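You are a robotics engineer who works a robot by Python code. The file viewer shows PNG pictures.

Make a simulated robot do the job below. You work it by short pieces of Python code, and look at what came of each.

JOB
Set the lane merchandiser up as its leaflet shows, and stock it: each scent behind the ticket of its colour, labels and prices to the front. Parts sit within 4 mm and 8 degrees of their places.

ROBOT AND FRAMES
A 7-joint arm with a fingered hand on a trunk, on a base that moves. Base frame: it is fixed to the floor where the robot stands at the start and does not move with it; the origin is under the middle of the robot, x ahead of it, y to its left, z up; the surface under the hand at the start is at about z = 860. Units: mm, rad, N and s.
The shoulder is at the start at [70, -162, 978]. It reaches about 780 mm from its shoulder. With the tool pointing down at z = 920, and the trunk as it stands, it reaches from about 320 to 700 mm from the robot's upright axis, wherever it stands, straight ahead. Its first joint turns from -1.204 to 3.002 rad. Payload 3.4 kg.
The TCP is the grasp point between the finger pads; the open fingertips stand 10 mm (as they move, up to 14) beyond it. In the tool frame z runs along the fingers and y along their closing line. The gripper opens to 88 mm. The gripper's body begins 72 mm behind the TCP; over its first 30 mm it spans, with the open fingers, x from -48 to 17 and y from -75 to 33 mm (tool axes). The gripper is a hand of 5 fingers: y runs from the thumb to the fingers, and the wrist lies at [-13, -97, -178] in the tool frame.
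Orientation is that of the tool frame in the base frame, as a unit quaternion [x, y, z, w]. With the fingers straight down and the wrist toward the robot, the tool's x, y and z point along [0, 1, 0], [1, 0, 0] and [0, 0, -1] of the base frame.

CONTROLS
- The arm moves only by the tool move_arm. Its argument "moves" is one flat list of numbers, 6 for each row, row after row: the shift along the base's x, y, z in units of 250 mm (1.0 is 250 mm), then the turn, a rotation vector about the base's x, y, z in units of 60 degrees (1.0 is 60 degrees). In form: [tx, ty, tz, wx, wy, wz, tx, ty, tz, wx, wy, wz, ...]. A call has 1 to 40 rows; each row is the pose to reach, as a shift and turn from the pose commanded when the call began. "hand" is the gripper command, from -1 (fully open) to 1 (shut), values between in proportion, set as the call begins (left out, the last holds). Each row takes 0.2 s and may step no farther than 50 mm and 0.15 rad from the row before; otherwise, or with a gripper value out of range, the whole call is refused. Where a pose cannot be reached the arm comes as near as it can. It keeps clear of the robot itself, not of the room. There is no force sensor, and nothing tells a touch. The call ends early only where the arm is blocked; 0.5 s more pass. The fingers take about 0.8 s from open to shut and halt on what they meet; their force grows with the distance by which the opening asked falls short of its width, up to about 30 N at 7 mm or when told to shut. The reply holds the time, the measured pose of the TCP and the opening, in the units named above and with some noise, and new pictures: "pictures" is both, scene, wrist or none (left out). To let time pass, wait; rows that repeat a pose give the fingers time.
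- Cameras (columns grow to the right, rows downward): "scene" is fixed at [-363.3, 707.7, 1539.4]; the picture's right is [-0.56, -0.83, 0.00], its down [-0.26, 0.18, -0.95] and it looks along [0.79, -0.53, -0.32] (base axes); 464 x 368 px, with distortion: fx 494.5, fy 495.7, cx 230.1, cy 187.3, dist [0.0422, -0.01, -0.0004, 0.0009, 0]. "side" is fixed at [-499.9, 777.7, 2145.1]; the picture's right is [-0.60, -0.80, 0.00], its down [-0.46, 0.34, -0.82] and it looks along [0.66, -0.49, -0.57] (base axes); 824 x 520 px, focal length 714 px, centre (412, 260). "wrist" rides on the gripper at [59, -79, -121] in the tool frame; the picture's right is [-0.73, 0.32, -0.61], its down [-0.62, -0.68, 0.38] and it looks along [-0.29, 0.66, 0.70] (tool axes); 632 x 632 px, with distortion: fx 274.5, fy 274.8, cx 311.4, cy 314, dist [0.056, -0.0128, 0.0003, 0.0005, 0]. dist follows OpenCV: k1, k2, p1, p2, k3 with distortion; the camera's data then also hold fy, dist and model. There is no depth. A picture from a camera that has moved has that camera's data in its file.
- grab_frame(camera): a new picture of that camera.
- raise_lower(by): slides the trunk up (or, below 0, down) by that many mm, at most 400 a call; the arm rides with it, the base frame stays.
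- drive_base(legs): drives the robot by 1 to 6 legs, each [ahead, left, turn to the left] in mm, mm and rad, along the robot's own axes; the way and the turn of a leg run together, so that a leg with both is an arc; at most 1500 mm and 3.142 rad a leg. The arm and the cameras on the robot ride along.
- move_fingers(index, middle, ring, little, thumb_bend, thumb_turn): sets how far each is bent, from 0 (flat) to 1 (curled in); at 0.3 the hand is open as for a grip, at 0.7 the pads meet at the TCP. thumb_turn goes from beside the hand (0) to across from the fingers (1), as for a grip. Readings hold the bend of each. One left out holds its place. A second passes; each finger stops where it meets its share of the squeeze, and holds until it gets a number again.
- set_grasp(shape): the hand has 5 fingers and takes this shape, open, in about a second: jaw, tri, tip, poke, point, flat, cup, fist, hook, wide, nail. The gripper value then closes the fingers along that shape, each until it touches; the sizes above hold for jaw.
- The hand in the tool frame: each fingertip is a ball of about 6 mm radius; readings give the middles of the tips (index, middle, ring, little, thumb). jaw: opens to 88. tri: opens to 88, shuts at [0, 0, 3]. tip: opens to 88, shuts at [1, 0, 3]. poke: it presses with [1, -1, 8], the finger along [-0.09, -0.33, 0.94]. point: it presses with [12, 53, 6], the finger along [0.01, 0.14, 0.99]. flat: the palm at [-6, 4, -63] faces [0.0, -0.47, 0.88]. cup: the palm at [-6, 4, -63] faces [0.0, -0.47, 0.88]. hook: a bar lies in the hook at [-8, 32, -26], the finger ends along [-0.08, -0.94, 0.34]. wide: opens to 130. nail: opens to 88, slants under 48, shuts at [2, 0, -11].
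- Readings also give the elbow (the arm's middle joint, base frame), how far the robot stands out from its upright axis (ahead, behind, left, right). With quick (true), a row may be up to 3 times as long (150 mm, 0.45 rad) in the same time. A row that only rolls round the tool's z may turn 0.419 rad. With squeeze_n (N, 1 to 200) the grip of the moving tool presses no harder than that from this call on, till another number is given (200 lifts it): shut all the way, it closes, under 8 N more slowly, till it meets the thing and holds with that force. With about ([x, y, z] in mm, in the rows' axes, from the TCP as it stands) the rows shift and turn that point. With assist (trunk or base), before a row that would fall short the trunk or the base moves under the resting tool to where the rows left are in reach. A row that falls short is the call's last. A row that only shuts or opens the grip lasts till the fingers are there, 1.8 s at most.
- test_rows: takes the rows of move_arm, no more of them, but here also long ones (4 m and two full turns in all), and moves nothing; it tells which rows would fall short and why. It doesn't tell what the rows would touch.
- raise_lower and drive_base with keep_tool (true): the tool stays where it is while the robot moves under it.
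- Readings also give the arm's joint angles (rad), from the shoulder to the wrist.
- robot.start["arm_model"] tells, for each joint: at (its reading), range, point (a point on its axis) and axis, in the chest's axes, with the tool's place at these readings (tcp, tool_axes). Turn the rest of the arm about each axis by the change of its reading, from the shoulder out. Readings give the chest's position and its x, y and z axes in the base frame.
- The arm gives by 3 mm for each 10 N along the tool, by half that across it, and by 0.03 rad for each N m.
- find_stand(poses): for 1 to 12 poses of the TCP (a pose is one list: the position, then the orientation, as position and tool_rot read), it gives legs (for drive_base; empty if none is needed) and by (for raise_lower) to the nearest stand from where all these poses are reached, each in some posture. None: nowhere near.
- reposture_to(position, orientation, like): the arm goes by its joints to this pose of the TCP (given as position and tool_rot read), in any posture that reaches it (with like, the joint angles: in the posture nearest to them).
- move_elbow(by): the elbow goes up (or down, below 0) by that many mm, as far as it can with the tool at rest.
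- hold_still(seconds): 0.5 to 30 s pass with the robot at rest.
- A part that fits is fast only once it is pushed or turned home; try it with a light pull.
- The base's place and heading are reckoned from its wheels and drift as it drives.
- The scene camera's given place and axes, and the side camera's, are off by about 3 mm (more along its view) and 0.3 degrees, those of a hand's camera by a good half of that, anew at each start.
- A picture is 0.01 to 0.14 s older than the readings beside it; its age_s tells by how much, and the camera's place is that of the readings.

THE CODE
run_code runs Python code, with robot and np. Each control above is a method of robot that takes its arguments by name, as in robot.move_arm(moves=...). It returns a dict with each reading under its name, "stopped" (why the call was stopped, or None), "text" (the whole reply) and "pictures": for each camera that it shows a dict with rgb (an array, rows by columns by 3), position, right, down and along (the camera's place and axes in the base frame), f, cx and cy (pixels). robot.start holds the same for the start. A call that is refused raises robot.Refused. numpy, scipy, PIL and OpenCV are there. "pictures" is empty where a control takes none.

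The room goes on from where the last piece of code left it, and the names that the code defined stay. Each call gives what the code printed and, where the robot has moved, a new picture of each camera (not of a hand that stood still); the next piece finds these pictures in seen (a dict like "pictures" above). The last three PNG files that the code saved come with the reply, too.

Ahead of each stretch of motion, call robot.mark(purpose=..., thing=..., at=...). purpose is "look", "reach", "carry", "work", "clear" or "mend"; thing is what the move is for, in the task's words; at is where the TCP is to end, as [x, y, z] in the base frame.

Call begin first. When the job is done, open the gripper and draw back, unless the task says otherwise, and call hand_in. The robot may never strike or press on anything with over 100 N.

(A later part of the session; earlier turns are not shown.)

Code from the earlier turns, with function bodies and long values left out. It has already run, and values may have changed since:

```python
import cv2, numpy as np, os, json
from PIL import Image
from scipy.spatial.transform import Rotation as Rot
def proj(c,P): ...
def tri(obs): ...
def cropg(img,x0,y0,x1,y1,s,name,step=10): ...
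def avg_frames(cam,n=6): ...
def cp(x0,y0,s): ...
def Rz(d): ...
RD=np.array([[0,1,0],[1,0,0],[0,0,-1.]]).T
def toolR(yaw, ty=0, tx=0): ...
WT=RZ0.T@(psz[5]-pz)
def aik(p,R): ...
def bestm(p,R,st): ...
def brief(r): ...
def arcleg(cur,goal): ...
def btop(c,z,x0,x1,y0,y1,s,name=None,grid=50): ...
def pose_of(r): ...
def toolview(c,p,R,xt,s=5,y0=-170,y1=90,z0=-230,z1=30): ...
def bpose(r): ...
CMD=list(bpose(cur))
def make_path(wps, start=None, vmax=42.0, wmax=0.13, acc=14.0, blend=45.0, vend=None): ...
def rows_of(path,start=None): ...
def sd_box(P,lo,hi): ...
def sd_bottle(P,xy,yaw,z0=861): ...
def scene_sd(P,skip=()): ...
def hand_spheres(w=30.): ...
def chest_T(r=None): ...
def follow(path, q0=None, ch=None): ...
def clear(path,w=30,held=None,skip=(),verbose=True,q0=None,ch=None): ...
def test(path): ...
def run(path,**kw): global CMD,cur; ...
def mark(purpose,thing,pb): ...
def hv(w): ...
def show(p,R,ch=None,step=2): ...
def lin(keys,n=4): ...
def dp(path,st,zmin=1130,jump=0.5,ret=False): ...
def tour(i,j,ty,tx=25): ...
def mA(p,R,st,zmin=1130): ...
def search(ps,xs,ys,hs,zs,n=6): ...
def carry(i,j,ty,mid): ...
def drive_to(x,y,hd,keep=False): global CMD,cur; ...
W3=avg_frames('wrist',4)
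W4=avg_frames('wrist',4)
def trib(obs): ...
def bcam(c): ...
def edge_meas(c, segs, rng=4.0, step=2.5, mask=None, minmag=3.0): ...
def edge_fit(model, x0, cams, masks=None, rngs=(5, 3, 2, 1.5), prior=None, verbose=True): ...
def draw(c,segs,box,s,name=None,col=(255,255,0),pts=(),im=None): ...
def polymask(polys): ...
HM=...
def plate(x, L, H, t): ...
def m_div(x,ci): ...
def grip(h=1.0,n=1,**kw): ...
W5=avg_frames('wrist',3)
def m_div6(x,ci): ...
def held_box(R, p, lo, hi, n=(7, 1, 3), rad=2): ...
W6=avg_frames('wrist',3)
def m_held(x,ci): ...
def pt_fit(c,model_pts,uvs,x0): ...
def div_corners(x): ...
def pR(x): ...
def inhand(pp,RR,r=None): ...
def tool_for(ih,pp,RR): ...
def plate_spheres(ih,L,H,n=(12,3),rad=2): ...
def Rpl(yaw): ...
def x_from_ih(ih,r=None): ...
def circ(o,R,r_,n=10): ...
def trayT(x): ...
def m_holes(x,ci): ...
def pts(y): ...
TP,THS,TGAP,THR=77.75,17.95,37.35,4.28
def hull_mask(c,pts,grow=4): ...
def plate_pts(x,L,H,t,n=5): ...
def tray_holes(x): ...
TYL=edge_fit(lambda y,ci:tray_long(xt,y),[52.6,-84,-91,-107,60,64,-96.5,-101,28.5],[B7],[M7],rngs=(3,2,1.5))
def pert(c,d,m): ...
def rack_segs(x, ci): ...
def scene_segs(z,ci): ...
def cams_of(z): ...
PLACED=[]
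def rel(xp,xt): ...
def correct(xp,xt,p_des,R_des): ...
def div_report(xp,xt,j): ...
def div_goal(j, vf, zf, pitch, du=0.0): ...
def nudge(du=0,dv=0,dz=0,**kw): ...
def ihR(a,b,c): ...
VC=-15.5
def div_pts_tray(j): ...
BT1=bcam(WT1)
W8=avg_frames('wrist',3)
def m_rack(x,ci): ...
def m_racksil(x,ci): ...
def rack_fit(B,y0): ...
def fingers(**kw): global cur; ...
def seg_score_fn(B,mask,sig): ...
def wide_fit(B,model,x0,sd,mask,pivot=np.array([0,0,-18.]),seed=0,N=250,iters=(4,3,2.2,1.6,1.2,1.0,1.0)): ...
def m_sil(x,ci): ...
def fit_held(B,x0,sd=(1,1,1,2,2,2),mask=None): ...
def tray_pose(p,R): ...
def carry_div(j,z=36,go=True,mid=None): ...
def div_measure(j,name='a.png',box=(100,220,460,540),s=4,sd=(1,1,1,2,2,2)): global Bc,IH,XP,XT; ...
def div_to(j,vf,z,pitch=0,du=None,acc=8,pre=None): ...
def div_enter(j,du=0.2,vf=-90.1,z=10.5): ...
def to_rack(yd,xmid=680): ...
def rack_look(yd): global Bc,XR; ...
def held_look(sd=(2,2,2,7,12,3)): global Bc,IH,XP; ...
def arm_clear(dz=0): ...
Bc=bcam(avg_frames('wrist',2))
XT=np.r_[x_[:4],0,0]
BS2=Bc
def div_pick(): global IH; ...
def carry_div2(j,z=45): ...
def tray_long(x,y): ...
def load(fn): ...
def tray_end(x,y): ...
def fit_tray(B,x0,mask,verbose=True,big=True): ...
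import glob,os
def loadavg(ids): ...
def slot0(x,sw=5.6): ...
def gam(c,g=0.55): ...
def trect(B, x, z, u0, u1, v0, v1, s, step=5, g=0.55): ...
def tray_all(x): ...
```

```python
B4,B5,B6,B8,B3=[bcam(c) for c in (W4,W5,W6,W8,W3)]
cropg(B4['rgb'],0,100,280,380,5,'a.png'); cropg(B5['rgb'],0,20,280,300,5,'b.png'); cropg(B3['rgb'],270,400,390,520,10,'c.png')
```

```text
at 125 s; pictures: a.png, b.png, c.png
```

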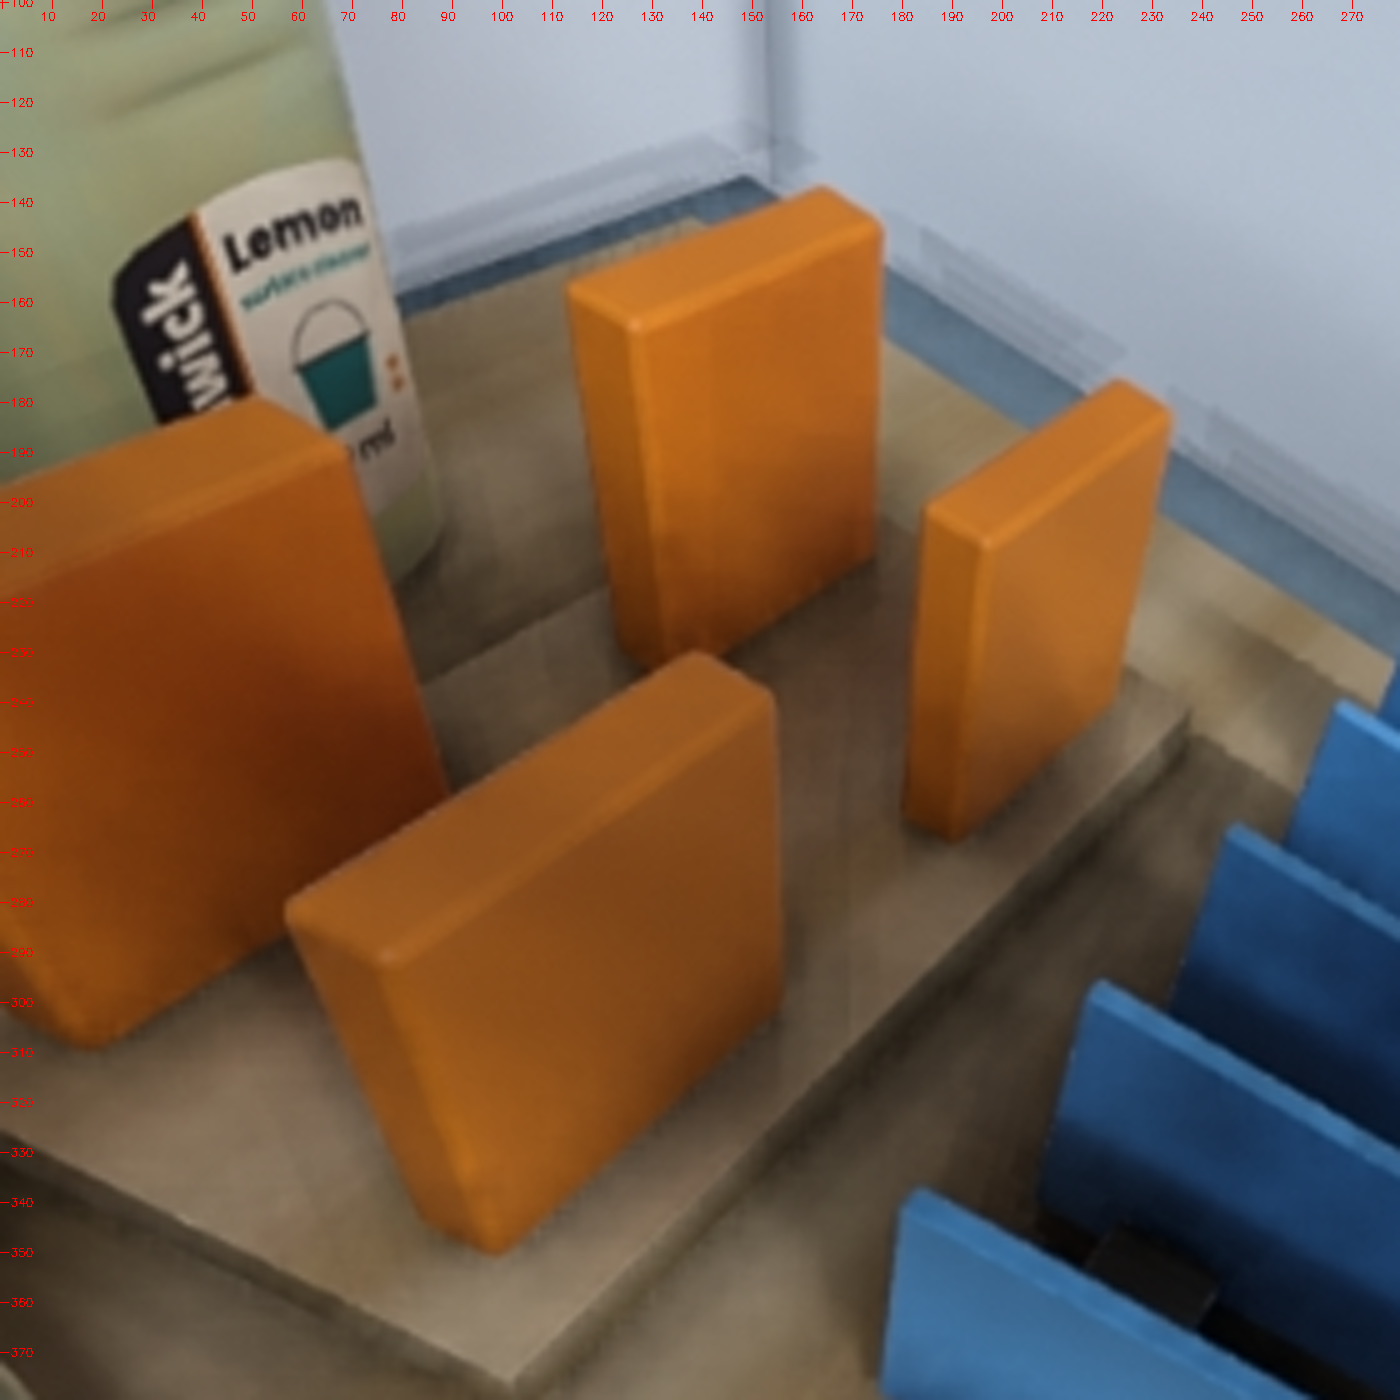

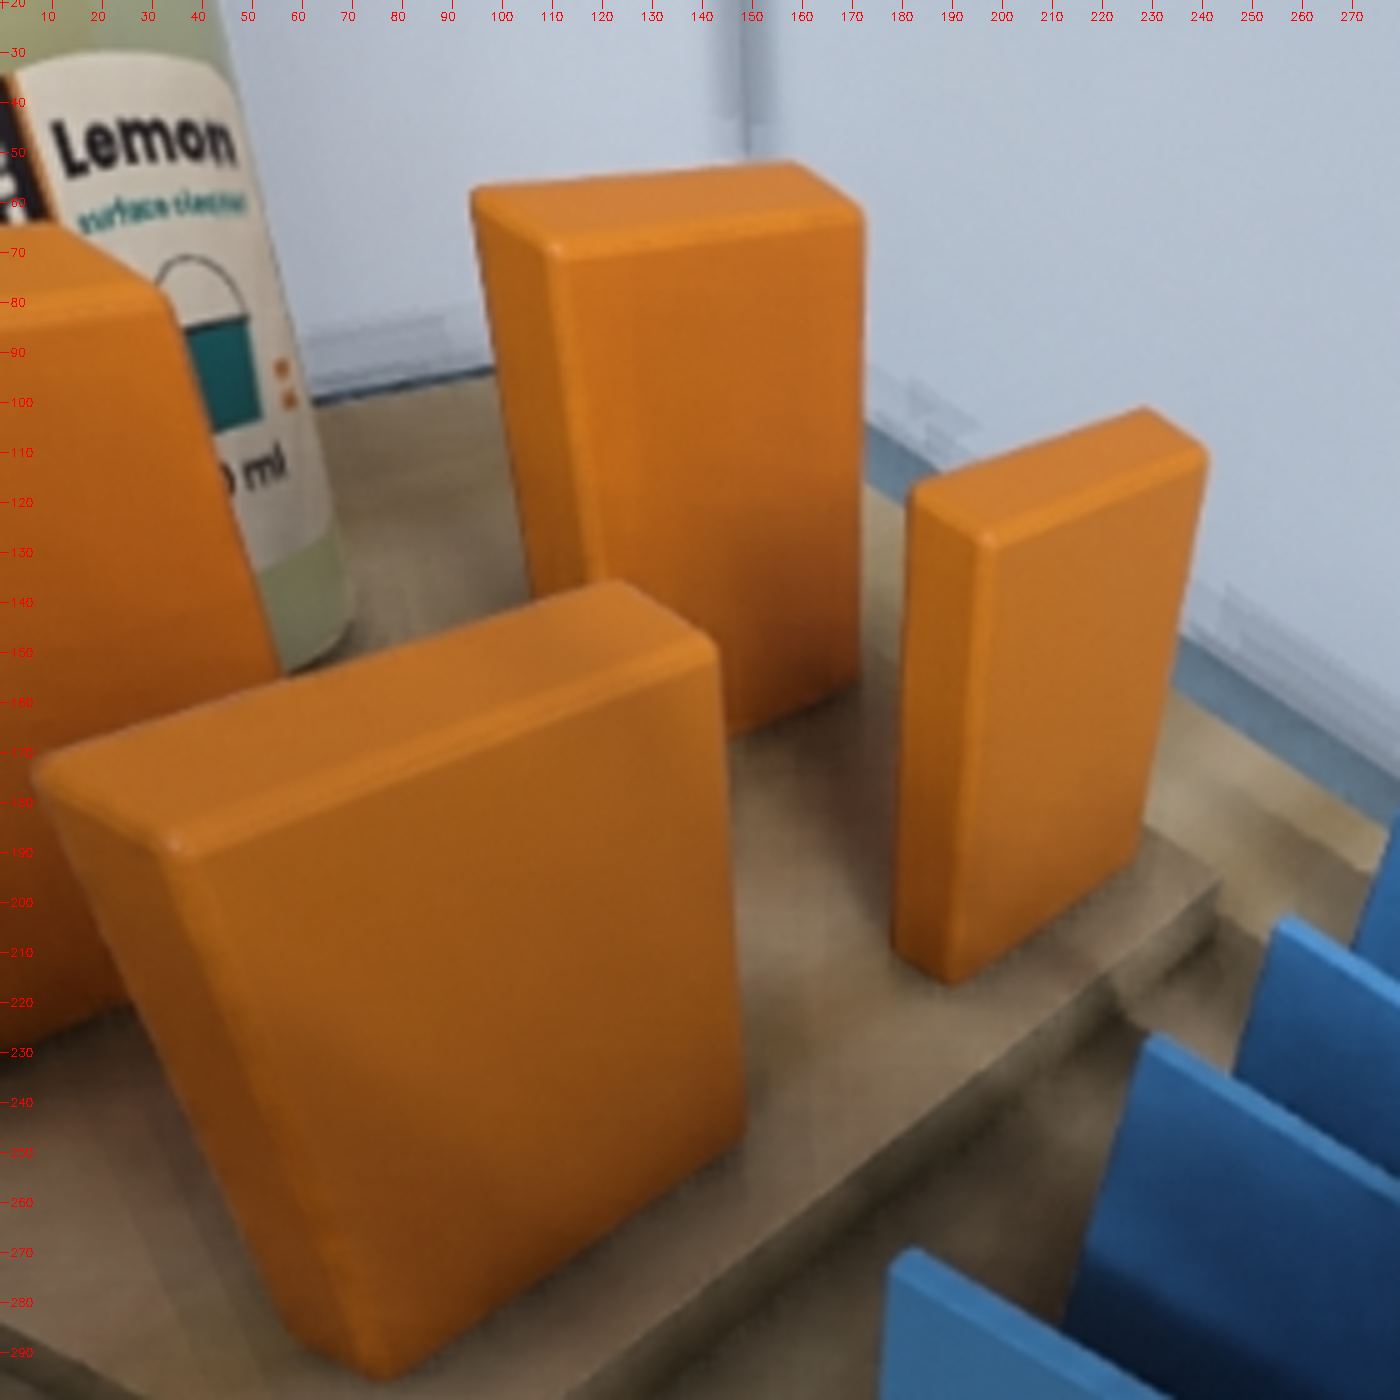

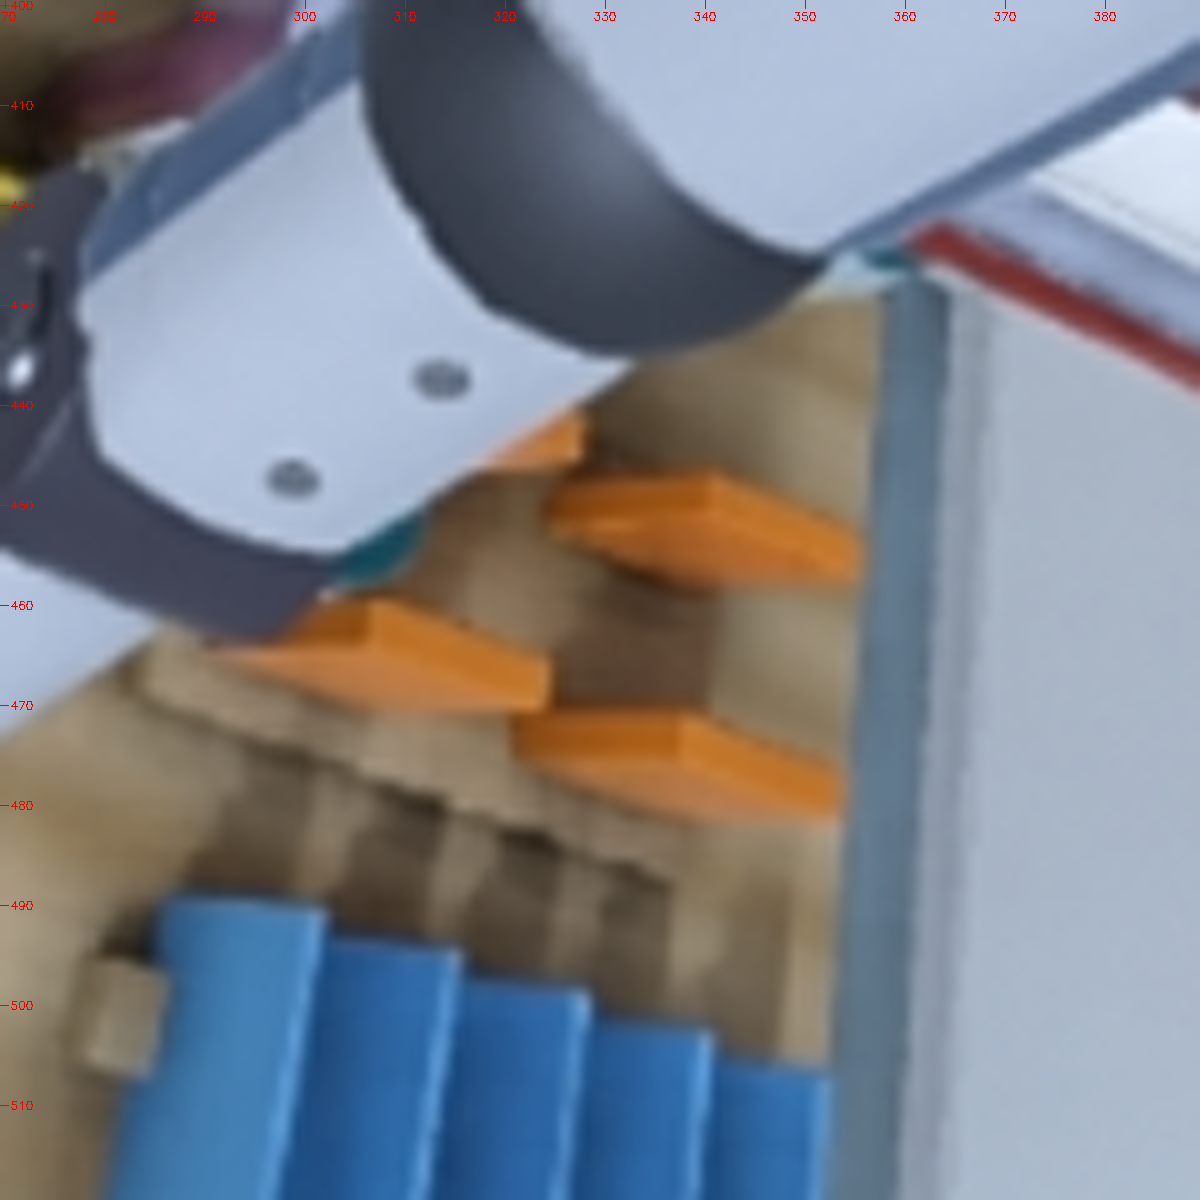

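```python
q4=cp(0,100,5); q5=cp(0,20,5)
obs={'A_tNL':[(B4,q4(390,965)),(B5,q5(180,855))],'A_tFL':[(B4,q4(280,908)),(B5,q5(22,768))],'A_tNR':[(B4,q4(778,692)),(B5,q5(720,640))],'A_tFR':[(B4,q4(700,647)),(B5,q5(622,574))],
 'A_bNL':[(B4,q4(497,1260)),(B5,q5(382,1392))],'A_bNR':[(B4,q4(784,1008)),(B5,q5(748,1135))],
 'B_tNL':[(B4,q4(986,545)),(B5,q5(988,541))],'B_tNR':[(B4,q4(1174,408)),(B5,q5(1211,450))],'B_bNL':[(B4,q4(953,846)),(B5,q5(953,988))],
 'D_tNL':[(B4,q4(636,326)),(B5,q5(556,252))],'D_tNR':[(B4,q4(885,226)),(B5,q5(866,207))],'C_tNR':[(B4,q4(345,448)),(B5,q5(168,292))],'blk':[(B4,q4(1192,705)),(B5,q5(1222,872))]}
for k,v in obs.items(): print(k,tri(v))
```

```text
A_tNL (array([ 726.2, -478.1,  955.8]), [[2.1, -0.4], [-3.0, 0.0]])
A_tFL (array([ 737.2, -478.1,  955.5]), [[1.8, -0.4], [-2.7, 0.0]])
A_tNR (array([ 725.8, -530.5,  956.9]), [[0.8, 0.0], [-1.0, -0.2]])
A_tFR (array([ 735.4, -530.2,  957.4]), [[1.1, 0.0], [-1.4, -0.2]])
A_bNL (array([ 726.2, -477.3,  890.2]), [[1.2, -0.4], [-1.6, 0.3]])
A_bNR (array([ 722.2, -525.6,  897.1]), [[1.0, -0.1], [-1.2, -0.0]])
B_tNL (array([ 726.2, -574. ,  956. ]), [[0.6, 0.1], [-0.8, -0.2]])
B_tNR (array([ 726.6, -628.3,  955.6]), [[0.3, 0.1], [-0.4, -0.1]])
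B_bNL (array([ 724.1, -570.6,  894.2]), [[0.8, 0.0], [-1.0, -0.1]])
D_tNL (array([ 780.8, -576.4,  954.5]), [[0.7, 0.1], [-0.9, -0.2]])
D_tNR (array([ 777. , -624.7,  957.4]), [[0.4, 0.1], [-0.4, -0.1]])
C_tNR (array([ 778.4, -530.1,  956.7]), [[1.6, 0.0], [-2.2, -0.4]])
blk (array([ 712.7, -634.2,  892.9]), [[0.1, 0.0], [-0.1, -0.0]])
at 125 s; pictures: none, as the robot has not moved
```

```python
import itertools
BE=[(ax,s1,s2) for ax in range(3) for s1 in(-1,1) for s2 in(-1,1)]
def box_sil_ids(cpos,o,R,h):
    # o centre, h half sizes: edges with exactly one visible face
    q=R.T@(np.array(cpos)-o); vis=lambda a,s: s*q[a]>h[a]; ids=[]
    for ax,s1,s2 in BE:
        a1,a2=[a for a in range(3) if a!=ax]
        if vis(a1,s1)!=vis(a2,s2): ids.append((ax,s1,s2))
    return ids
def box_edge(cpos,o,R,h,r,e,t0=0,t1=1):
    ax,s1,s2=e; a1,a2=[a for a in range(3) if a!=ax]; q=R.T@(np.array(cpos)-o)
    m=np.zeros(3); m[a1]=s1*(h[a1]-r); m[a2]=s2*(h[a2]-r); d=np.zeros(3); d[ax]=1
    n=np.cross(d,m-q); n/=np.linalg.norm(n)
    if n[a1]*s1+n[a2]*s2<0: n=-n
    L=h[ax]-r-1.5; return (o+R@(m+r*n+d*L*(2*t0-1)),o+R@(m+r*n+d*L*(2*t1-1)))
def ray_box(c0,p,o,R,h):
    a=R.T@(c0-o); d=R.T@(p-c0)
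    with np.errstate(divide='ignore',invalid='ignore'): t1=(-h-a)/d; t2=(h-a)/d
    tn=np.minimum(t1,t2).max(); tf=np.maximum(t1,t2).min(); return tn<tf and tf>0 and tn<1
def adjcam(c,d):
    o=dict(c); R=Rot.from_rotvec(np.radians(d[3:6])).as_matrix(); o['position']=c['position']+d[:3]
    for k in('right','down','along'): o[k]=R@np.array(c[k])
    return o
def push_boxes(x):
    W,T,H,zt,yaw=x[:5]; R=Rz(yaw+90)
    return [(np.array([x[5+2*i],x[6+2*i],zt-H/2]),R,np.array([W/2,T/2,H/2])) for i in range(4)]
cams=[B4,B5,B6,B8,B3]
x0=np.r_[56,12,68,955,0, 733,-505,733,-603,787,-505,787,-603, np.zeros(3*len(cams))]
def mk(x0):
    Bx=push_boxes(x0); L=[]
    for ci,c in enumerate(cams):
        l=[]; cp_=c['position']
        for i,(o,R,h) in enumerate(Bx):
            for e in box_sil_ids(cp_,o,R,h):
                for t in range(4):
                    s=box_edge(cp_,o,R,h,1.5,e,t/4,(t+1)/4)
                    if any(ray_box(cp_,p,o2,R2,h2+1.5) for j,(o2,R2,h2) in enumerate(Bx) if j!=i for p in s): continue
                    U=proj(c,np.array(s))
                    if U.min()<3: continue
                    l.append((i,e,t))
        L.append(l)
    def model(x,ci):
        Bx=push_boxes(x); d=x[13+3*ci:16+3*ci]; cp_=cams[ci]['position']-d
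        return [tuple(p+d for p in box_edge(cp_,*Bx[i],1.5,e,t/4,(t+1)/4)) for i,e,t in L[ci]]
    return model
HMO=HM
mod=mk(x0); xs=edge_fit(mod,x0,cams,[None]*4+[polymask([[(270,400),(390,400),(352,428),(270,478)]])],rngs=(8,6,4),prior=[5,2,10,10,3]+[20]*8+[.3]*15)
mod=mk(xs); x1=xs.copy(); x1[13:]=0
xs=edge_fit(mod,xs,cams,[None]*4+[polymask([[(270,400),(390,400),(352,428),(270,478)]])],rngs=(3,2,1.5),prior=[5,2,10,10,3]+[20]*8+[.5]*15)
draw(B4,mod(xs,0),(0,100,280,380),4,'a.png'); draw(B5,mod(xs,1),(0,20,280,300),4,'b.png'); draw(B3,mod(xs,4),(270,400,390,520),8,'c.png');
```

```text
fit [  55.35   11.33   69.16  953.37   -0.1   734.17 -507.87  733.54 -606.7   788.69 -508.18  788.05 -606.9    -0.05    2.02   -0.11    0.61   -0.14    0.18   -0.3     0.09    1.63    0.42   -0.15
   -0.14   -0.28    3.12   -0.06] sd [0.13 0.04 0.16 0.32 0.04 0.23 0.23 0.23 0.43 0.34 0.23 0.33 0.43 0.14 0.13 0.13 0.15 0.12 0.15 0.15 0.12 0.16 0.15 0.13 0.13 0.2  0.27 0.18] n 1471 med 0.17
fit [  55.53   11.42   69.16  952.97   -0.01  734.36 -508.06  733.78 -607.2   788.98 -508.28  788.42 -607.38   -0.01    1.98   -0.23    0.69   -0.2     0.29   -0.29    0.08    1.63    0.45   -0.11
   -0.09   -0.54    3.19   -0.1 ] sd [0.18 0.06 0.24 0.49 0.06 0.36 0.32 0.36 0.62 0.52 0.32 0.52 0.62 0.16 0.16 0.18 0.16 0.16 0.23 0.16 0.16 0.18 0.17 0.17 0.18 0.32 0.25 0.27] n 1495 med 0.17
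at 125 s; pictures: a.png, b.png, c.png
```

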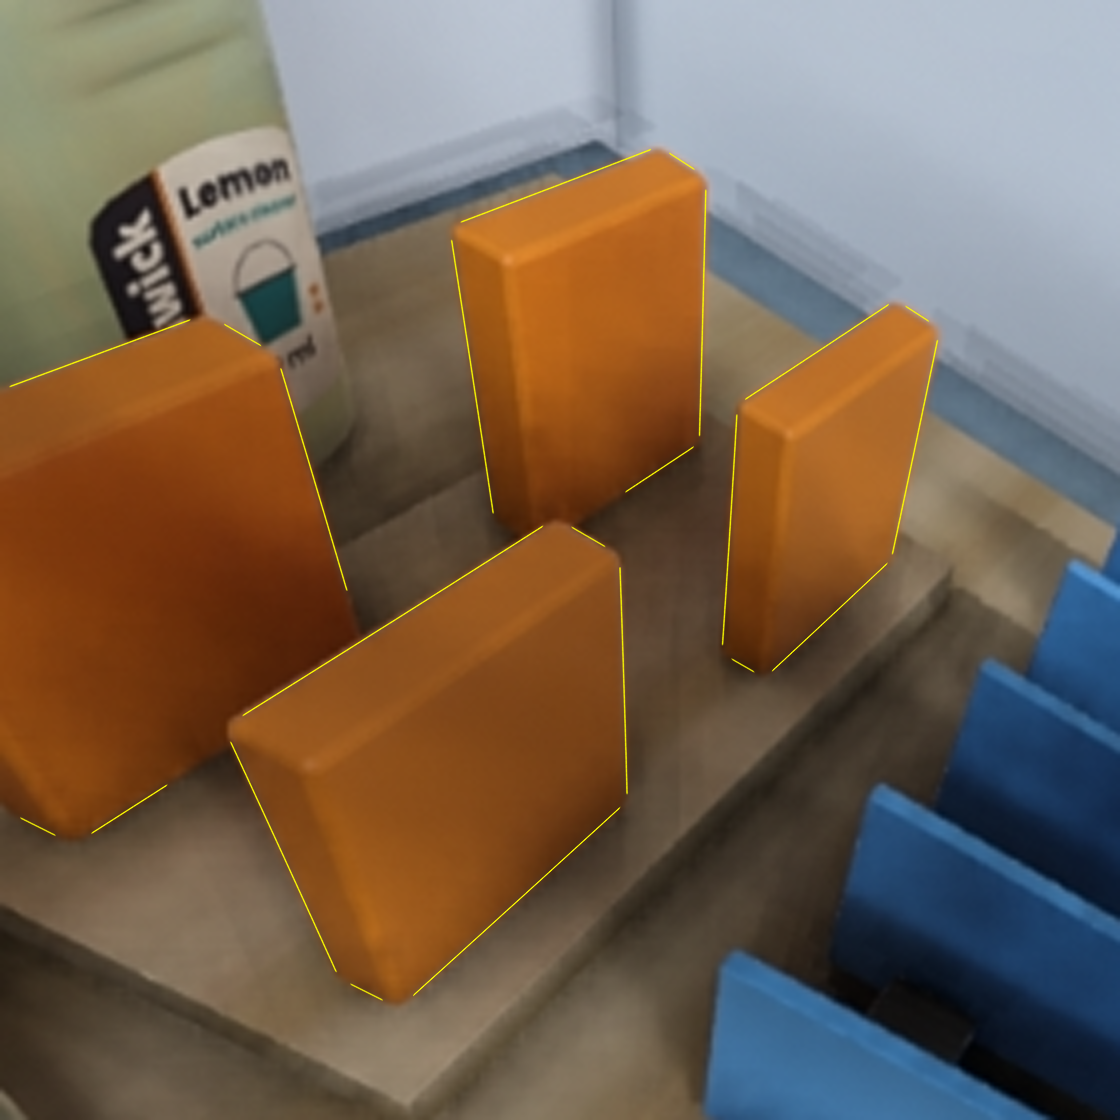

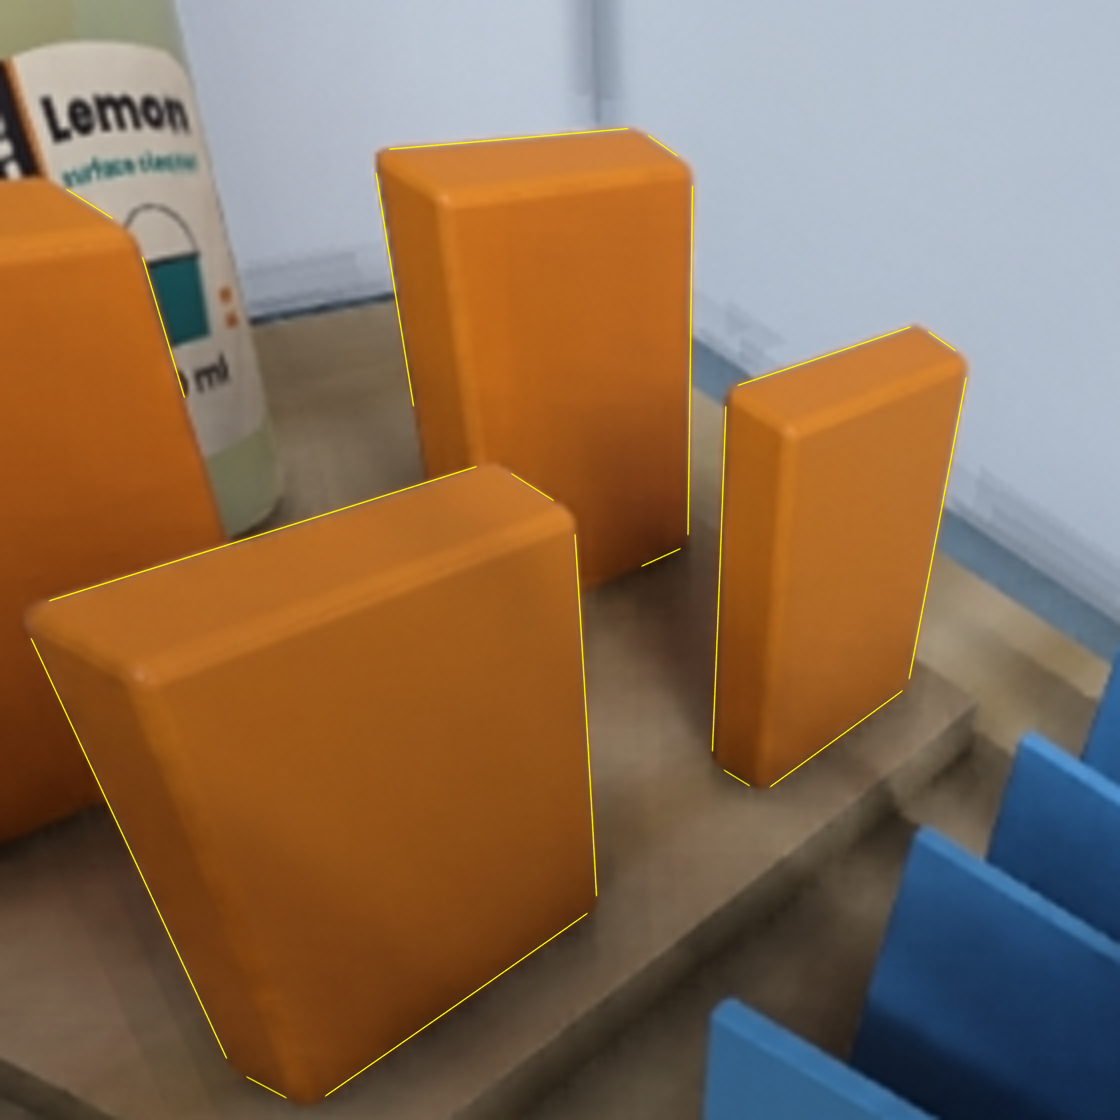

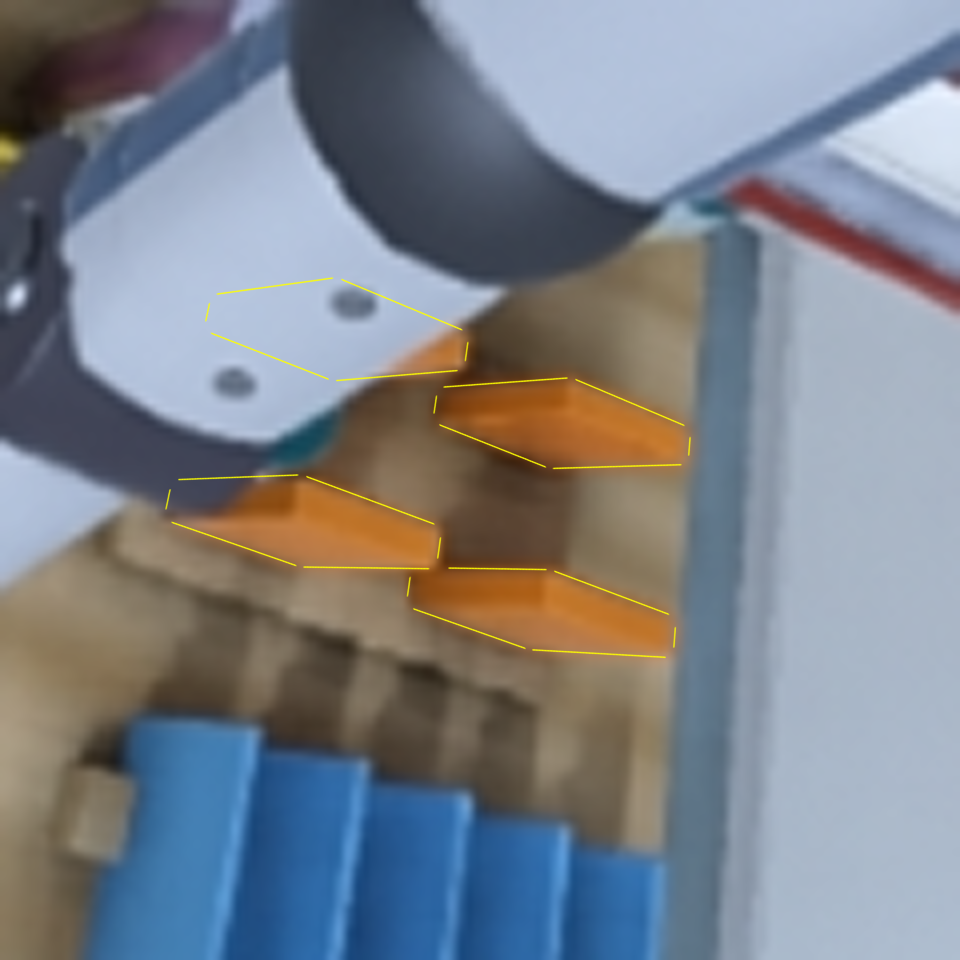

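```python
PW,PT,PH=56.0,11.6,69.9
PUSH={'A':[735.4,-509.0],'B':[734.8,-609.1],'C':[790.5,-509.2],'D':[790.0,-609.3]}; PZT=951.6
print(RD, WT)
f,o,R=trayT(XT)
picks=[(np.r_[v,PZT-15],toolR(0)) for v in PUSH.values()]
places=[(f((k-1.5)*TP,0,55),toolR(85.7)) for k in range(4)]
import time; t0=time.time()
res=search(picks+places,[130,200],[-200,-140,-80],[0,15,30],[1130,1200,1270]); print(time.time()-t0)
```

```text
[[ 0.  1.  0.]
 [ 1.  0.  0.]
 [ 0.  0. -1.]] [ -12.56  -96.9  -177.8 ]
   (130, -200, 15, 1200) [ 0.36  0.37  0.59  0.55  0.37 -0.  ]
   (200, -200, 15, 1200) [-0.02]
   (130, -80, 30, 1270) [-0.08]
   (200, -200, 15, 1130) [-0.08]
   (200, -140, 15, 1200) [-0.11]
   (130, -200, 30, 1270) [-0.11]
0.23545479774475098
at 125 s; pictures: none, as the robot has not moved
```

```python
def pose_clear(p,R,el=None,w=30,skip=('top',),extra=None):
    H=hand_spheres(w); P=H[:,:3]@R.T+p; r=H[:,3]
    if el is not None:
        wr=p+R@WT; A=np.array([wr+(el-wr)*t for t in np.linspace(0.15,1,7)]); P=np.vstack([P,A]); r=np.r_[r,[42]*6,62]
    d=scene_sd(P,skip)
    if extra: d.update(extra(P))
    d={k:(v-r).min() for k,v in d.items()}; k=min(d,key=d.get); return d[k],k
for k,(p,R) in zip(PUSH,picks):
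    print(k,[(ty,tx,int(pose_clear(p,toolR(0,ty,tx))[0]),pose_clear(p,toolR(0,ty,tx))[1]) for ty in(-30,-20,-10,0,10) for tx in(0,)])
for k,(p,R) in enumerate(places):
    print(k,[(ty,int(pose_clear(p,toolR(85.7,ty))[0]),pose_clear(p,toolR(85.7,ty))[1]) for ty in(-30,-20,-10,0,10)])
TYS=(-30,-20,-10,0,10)
out=[]
for x in(100,150,200):
  for y in(-260,-220,-180,-140,-100,-60):
    for h in(-10,0,10,20,30,40):
      for z in(1150,1200,1250):
        st=(x,y,h,z)
        Mp=np.array([[mA(p,toolR(0,ty),st)[0] for ty in TYS] for p,R in picks])
        if Mp.max(1).min()<0.1: continue
        Ml=np.array([[mA(p,toolR(85.7,ty),st)[0] for ty in TYS] for p,R in places])
        Mp[2,:3]=-1; Mp[0,:1]=-1
        best=max((min(np.minimum(Mp[i],Ml[j]).max() for i,j in enumerate(pm)),pm) for pm in itertools.permutations(range(4)))
        out.append((best[0],st,best[1],Mp,Ml))
out.sort(key=lambda r:-r[0])
for r in out[:6]: print(round(r[0],2),r[1],r[2])
print(out[0][3],out[0][4])
```

```text
A [(-30, 0, 3, 'green2'), (-20, 0, 18, 'green2'), (-10, 0, 32, 'green2'), (0, 0, 45, 'green2'), (10, 0, 53, 'green2')]
B [(-30, 0, 66, 'yel2'), (-20, 0, 67, 'yel2'), (-10, 0, 69, 'yel2'), (0, 0, 71, 'yel2'), (10, 0, 73, 'yel2')]
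C [(-30, 0, -11, 'green2'), (-20, 0, -9, 'green2'), (-10, 0, -4, 'green2'), (0, 0, 12, 'green2'), (10, 0, 10, 'yel2')]
D [(-30, 0, 12, 'yel2'), (-20, 0, 14, 'yel2'), (-10, 0, 16, 'yel2'), (0, 0, 18, 'yel2'), (10, 0, 20, 'yel2')]
0 [(-30, 85, 'yel1'), (-20, 72, 'yel1'), (-10, 59, 'yel1'), (0, 50, 'yel1'), (10, 45, 'yel1')]
1 [(-30, 41, 'yel1'), (-20, 44, 'yel1'), (-10, 50, 'yel1'), (0, 56, 'yel1'), (10, 57, 'yel1')]
2 [(-30, 43, 'yel1'), (-20, 53, 'yel1'), (-10, 60, 'yel1'), (0, 64, 'pink1'), (10, 44, 'pink1')]
3 [(-30, 55, 'wall'), (-20, 47, 'pink1'), (-10, 39, 'pink1'), (0, 33, 'pink1'), (10, 4, 'wall')]
0.52 (200, -60, 10, 1250) (1, 3, 0, 2)
0.47 (200, -100, 10, 1250) (2, 3, 1, 0)
0.38 (200, -60, 0, 1150) (2, 3, 1, 0)
0.36 (200, -60, 0, 1200) (2, 3, 1, 0)
0.34 (150, -60, 10, 1150) (1, 2, 0, 3)
0.33 (200, -60, 10, 1200) (3, 2, 1, 0)
[[-1.    0.48  0.51  0.51  0.52]
 [ 0.59  0.58  0.56  0.4  -1.  ]
 [-1.   -1.   -1.    0.59  0.52]
 [ 0.63  0.46  0.12 -1.   -1.  ]] [[ 0.42  0.55  0.63  0.72  0.72]
 [ 0.6   0.68  0.72  0.71  0.67]
 [ 0.71  0.7   0.66  0.6   0.43]
 [ 0.61  0.55  0.22 -1.   -1.  ]]
at 125 s; pictures: none, as the robot has not moved
```

```python
mark('clear','divider',CMD[0]+[0,0,62])
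cur=robot.raise_lower(by=62); CMD=list(bpose(cur)); brief(cur)
mark('reach','pusher',np.r_[PUSH['A'],PZT-15])
cur=robot.set_grasp(shape='tri'); print(cur['fingertips'],cur['bend'],cur['grip_width'])
drive_to(198,-60,10)
```

```text
t 126.0 stop None p [531.2 222.  989.4] b [564.  115.6 989.4] w 28.8 q [ 1.65  0.11 -1.98  1.7   0.97 -0.88  1.9 ] el_b [ 451. -200. 1266.] chest [  84.   11. 1253.]
[[6.2, 45.4, 3.3], [-7.4, 49.1, 2.8], [-21.2, -5.8, -43.5], [-30.3, -7.6, -46.9], [0.1, -49.2, 1.6]] [0.32, 0.31, 0.93, 0.93, 0.35, 0.98] 81.3
t 128.9 stop None p [591.8 288.6 989.6] b [636.3 169.3 989.6] w 81.7 q [ 1.65  0.11 -1.98  1.7   0.98 -0.88  1.9 ] el_b [ 607. -163. 1267.] chest [ 213.  -25. 1253.]
  base [202.9 -64.5   0. ] 10.16
at 129 s; pictures: scene, wrist, side
```

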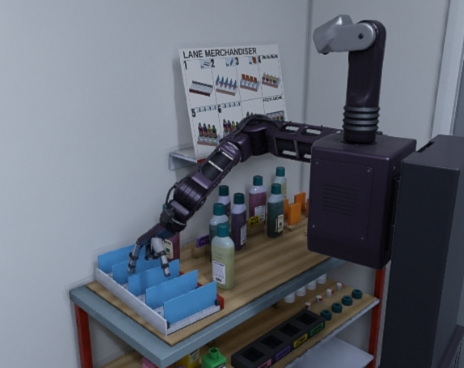

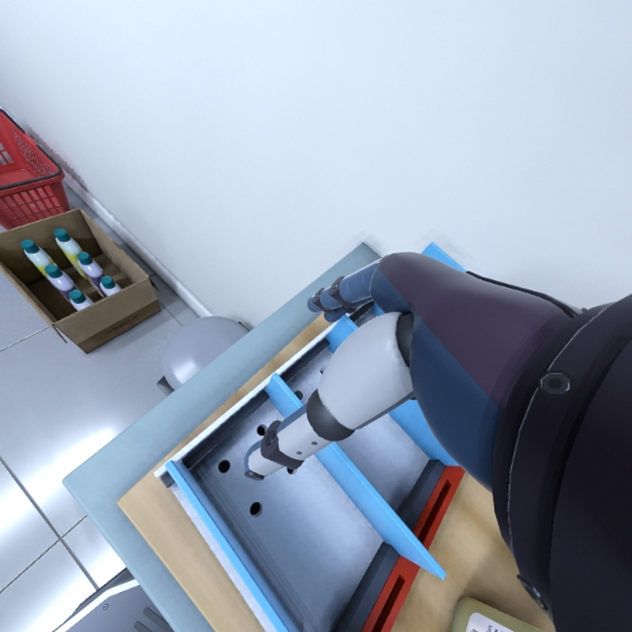

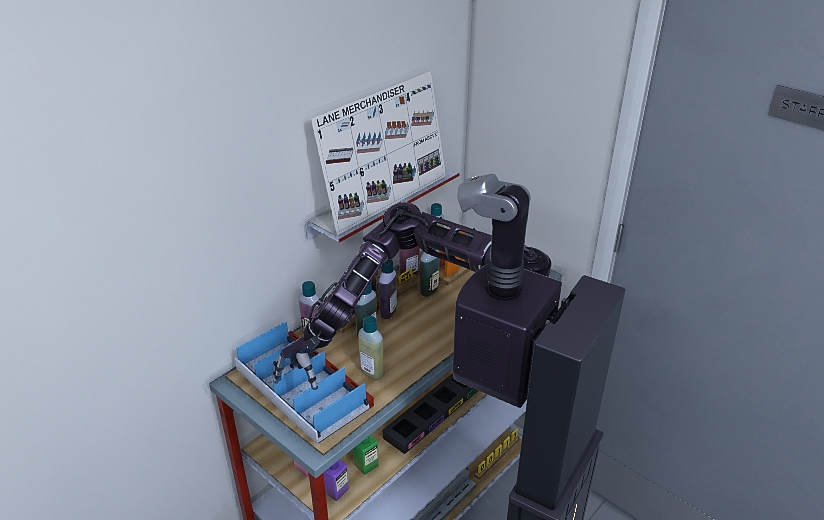

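```python
BT2=bcam(avg_frames('wrist',4))
HMO=polymask([[(240,480),(243,445),(268,415),(304,402),(306,392),(322,360),(345,325),(305,325),(303,298),(335,272),(378,252),(410,248),(470,266),(575,305),(632,292),(632,632),(535,632),(500,560),(486,490),(445,455),(412,405),(358,432),(305,468),(270,482)]])
x=XT.copy()
for dx,dy in [(0,0)]:
    x=edge_fit(lambda x,ci:tray_all(x),x,[BT2],[HMO],prior=[9,9,2,2,.2,.2],rngs=(10,8),verbose=True)
x=fit_tray(BT2,x,HMO)
draw(BT2,tray_all(x)+slot0(x),(140,310,480,632),4,'a.png');
```

```text
fit [711.28 118.33 887.59  -4.15   1.02   0.01] sd [0.05 0.05 0.19 0.02 0.11 0.05] n 504 med 0.28
fit [711.21 118.61 888.89  -4.2    1.65   0.16] sd [0.08 0.07 0.37 0.03 0.22 0.07] n 430 med 0.13
at 133 s; pictures: a.png
```

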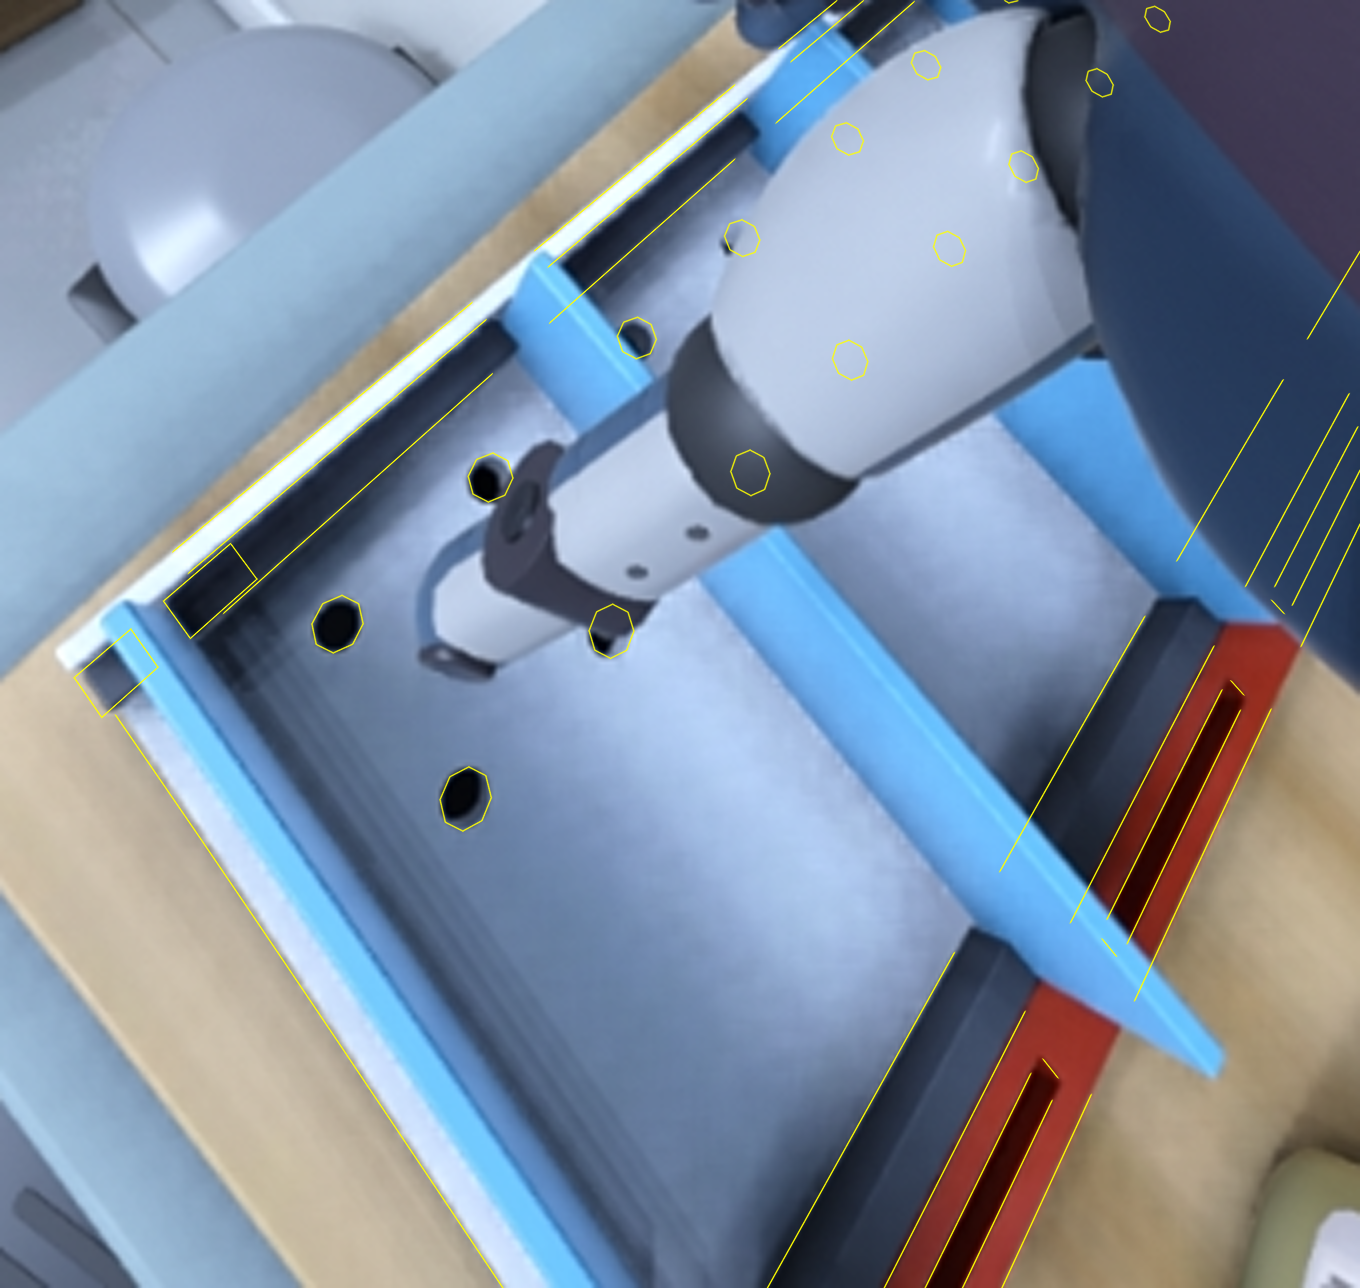

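```python
print(TYL,TP,THS,TGAP,THR,VC)
views={}
for i in range(1,330):
    fn=f'pics/{i:03d}_wrist.json'
    if os.path.exists(fn):
        c=bcam(load(fn)); k=tuple(np.round(c['position'],1)); views.setdefault(k,[]).append(i)
for k,v in views.items():
    if k[1]>0: print(k,v)
print(BT1['position'],BS2['position'])
```

```text
[  52.62  -83.68  -91.09 -106.55   60.23   64.53  -96.39 -101.3    28.21] 77.75 17.95 37.35 4.28 -15.5
(np.float64(593.4), np.float64(110.0), np.float64(1086.4)) [81, 82, 83, 84, 85, 86, 87, 88, 89]
(np.float64(603.7), np.float64(120.9), np.float64(1063.5)) [91, 92, 93, 94, 95]
(np.float64(603.8), np.float64(117.5), np.float64(1056.2)) [97, 98, 99, 100, 101]
(np.float64(603.6), np.float64(121.7), np.float64(1054.4)) [103, 104, 105, 106, 107]
(np.float64(607.3), np.float64(119.5), np.float64(1060.4)) [109, 110, 111, 112, 113]
(np.float64(607.2), np.float64(119.0), np.float64(1060.7)) [115, 116, 117, 118, 119]
(np.float64(611.8), np.float64(127.1), np.float64(1060.2)) [121, 122, 123, 124, 125]
(np.float64(610.3), np.float64(129.3), np.float64(1053.2)) [127, 128, 129, 130, 131]
(np.float64(614.3), np.float64(125.0), np.float64(1044.5)) [133, 134, 135, 136, 137]
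(np.float64(614.8), np.float64(125.9), np.float64(1050.0)) [139, 140, 141, 142, 143]
(np.float64(613.4), np.float64(126.0), np.float64(1045.6)) [145, 146, 147, 148, 149]
(np.float64(613.9), np.float64(125.7), np.float64(1047.2)) [151, 152, 153, 154, 155]
(np.float64(614.7), np.float64(125.8), np.float64(1046.5)) [159]
(np.float64(735.6), np.float64(120.0), np.float64(1109.6)) [182, 183, 184, 185]
(np.float64(734.0), np.float64(112.4), np.float64(1089.5)) [187, 188, 189, 190]
(np.float64(735.6), np.float64(117.2), np.float64(1083.8)) [192, 193, 194, 195]
(np.float64(735.2), np.float64(115.1), np.float64(1072.1)) [197, 198, 199]
(np.float64(736.2), np.float64(115.8), np.float64(1069.8)) [201, 202, 203, 204, 205]
(np.float64(681.7), np.float64(102.8), np.float64(1187.1)) [208]
(np.float64(758.8), np.float64(105.9), np.float64(1081.9)) [225, 226, 227, 228]
(np.float64(759.9), np.float64(102.2), np.float64(1063.8)) [230, 231, 232, 233]
(np.float64(759.3), np.float64(105.1), np.float64(1054.5)) [235, 236, 237, 238]
(np.float64(756.4), np.float64(104.8), np.float64(1043.7)) [240, 241, 242]
(np.float64(757.6), np.float64(104.3), np.float64(1042.0)) [244]
(np.float64(596.1), np.float64(41.4), np.float64(1235.8)) [248, 249, 250]
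(np.float64(523.1), np.float64(128.8), np.float64(1091.5)) [260, 261, 262, 263]
(np.float64(509.2), np.float64(98.3), np.float64(1055.9)) [266, 267, 268, 269, 270, 271, 272]
(np.float64(505.6), np.float64(97.5), np.float64(1042.6)) [274, 275, 276, 277]
(np.float64(506.7), np.float64(99.9), np.float64(1036.0)) [279, 280, 281, 282]
(np.float64(505.9), np.float64(98.1), np.float64(1023.1)) [284, 285, 286]
(np.float64(501.0), np.float64(133.7), np.float64(1115.9)) [299, 300, 301, 302]
(np.float64(500.3), np.float64(126.2), np.float64(1092.7)) [304, 305, 306, 307]
(np.float64(499.5), np.float64(125.1), np.float64(1086.8)) [309, 310, 311, 312]
(np.float64(499.2), np.float64(124.8), np.float64(1085.8)) [314, 315, 316, 317]
(np.float64(503.4), np.float64(126.0), np.float64(1087.7)) [319, 320, 321, 322]
(np.float64(504.4), np.float64(126.7), np.float64(1081.3)) [324, 325, 326, 327]
(np.float64(502.5), np.float64(123.0), np.float64(1071.8)) [329]
[ 612.4  -161.83 1238.9 ] [ 596.12   41.41 1235.8 ]
at 133 s; pictures: none, as the robot has not moved
```

```python
BV1=loadavg([208]); BV2=loadavg([81,82,83,84,85])
ims=[]
for B_ in (BT1,BS2,BV1):
    U=proj(B_,[trayT(XT)[0](u,v,z) for u in(-170,170) for v in(-110,66) for z in(0,25)]); b=np.clip(np.r_[U.min(0)-5,U.max(0)+5],0,632).astype(int); print(b)
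    s=min(1400/(b[2]-b[0]),1400/(b[3]-b[1]))
    ims.append(cropg(B_['rgb'],*b,int(s),None))
for im,n in zip(ims,'abc'): Image.fromarray(im).save(n+'.png')
```

```text
[  0   0   7 311]
[  0   0 285 632]
[  0   0 341 376]
at 133 s; pictures: a.png, b.png, c.png
```

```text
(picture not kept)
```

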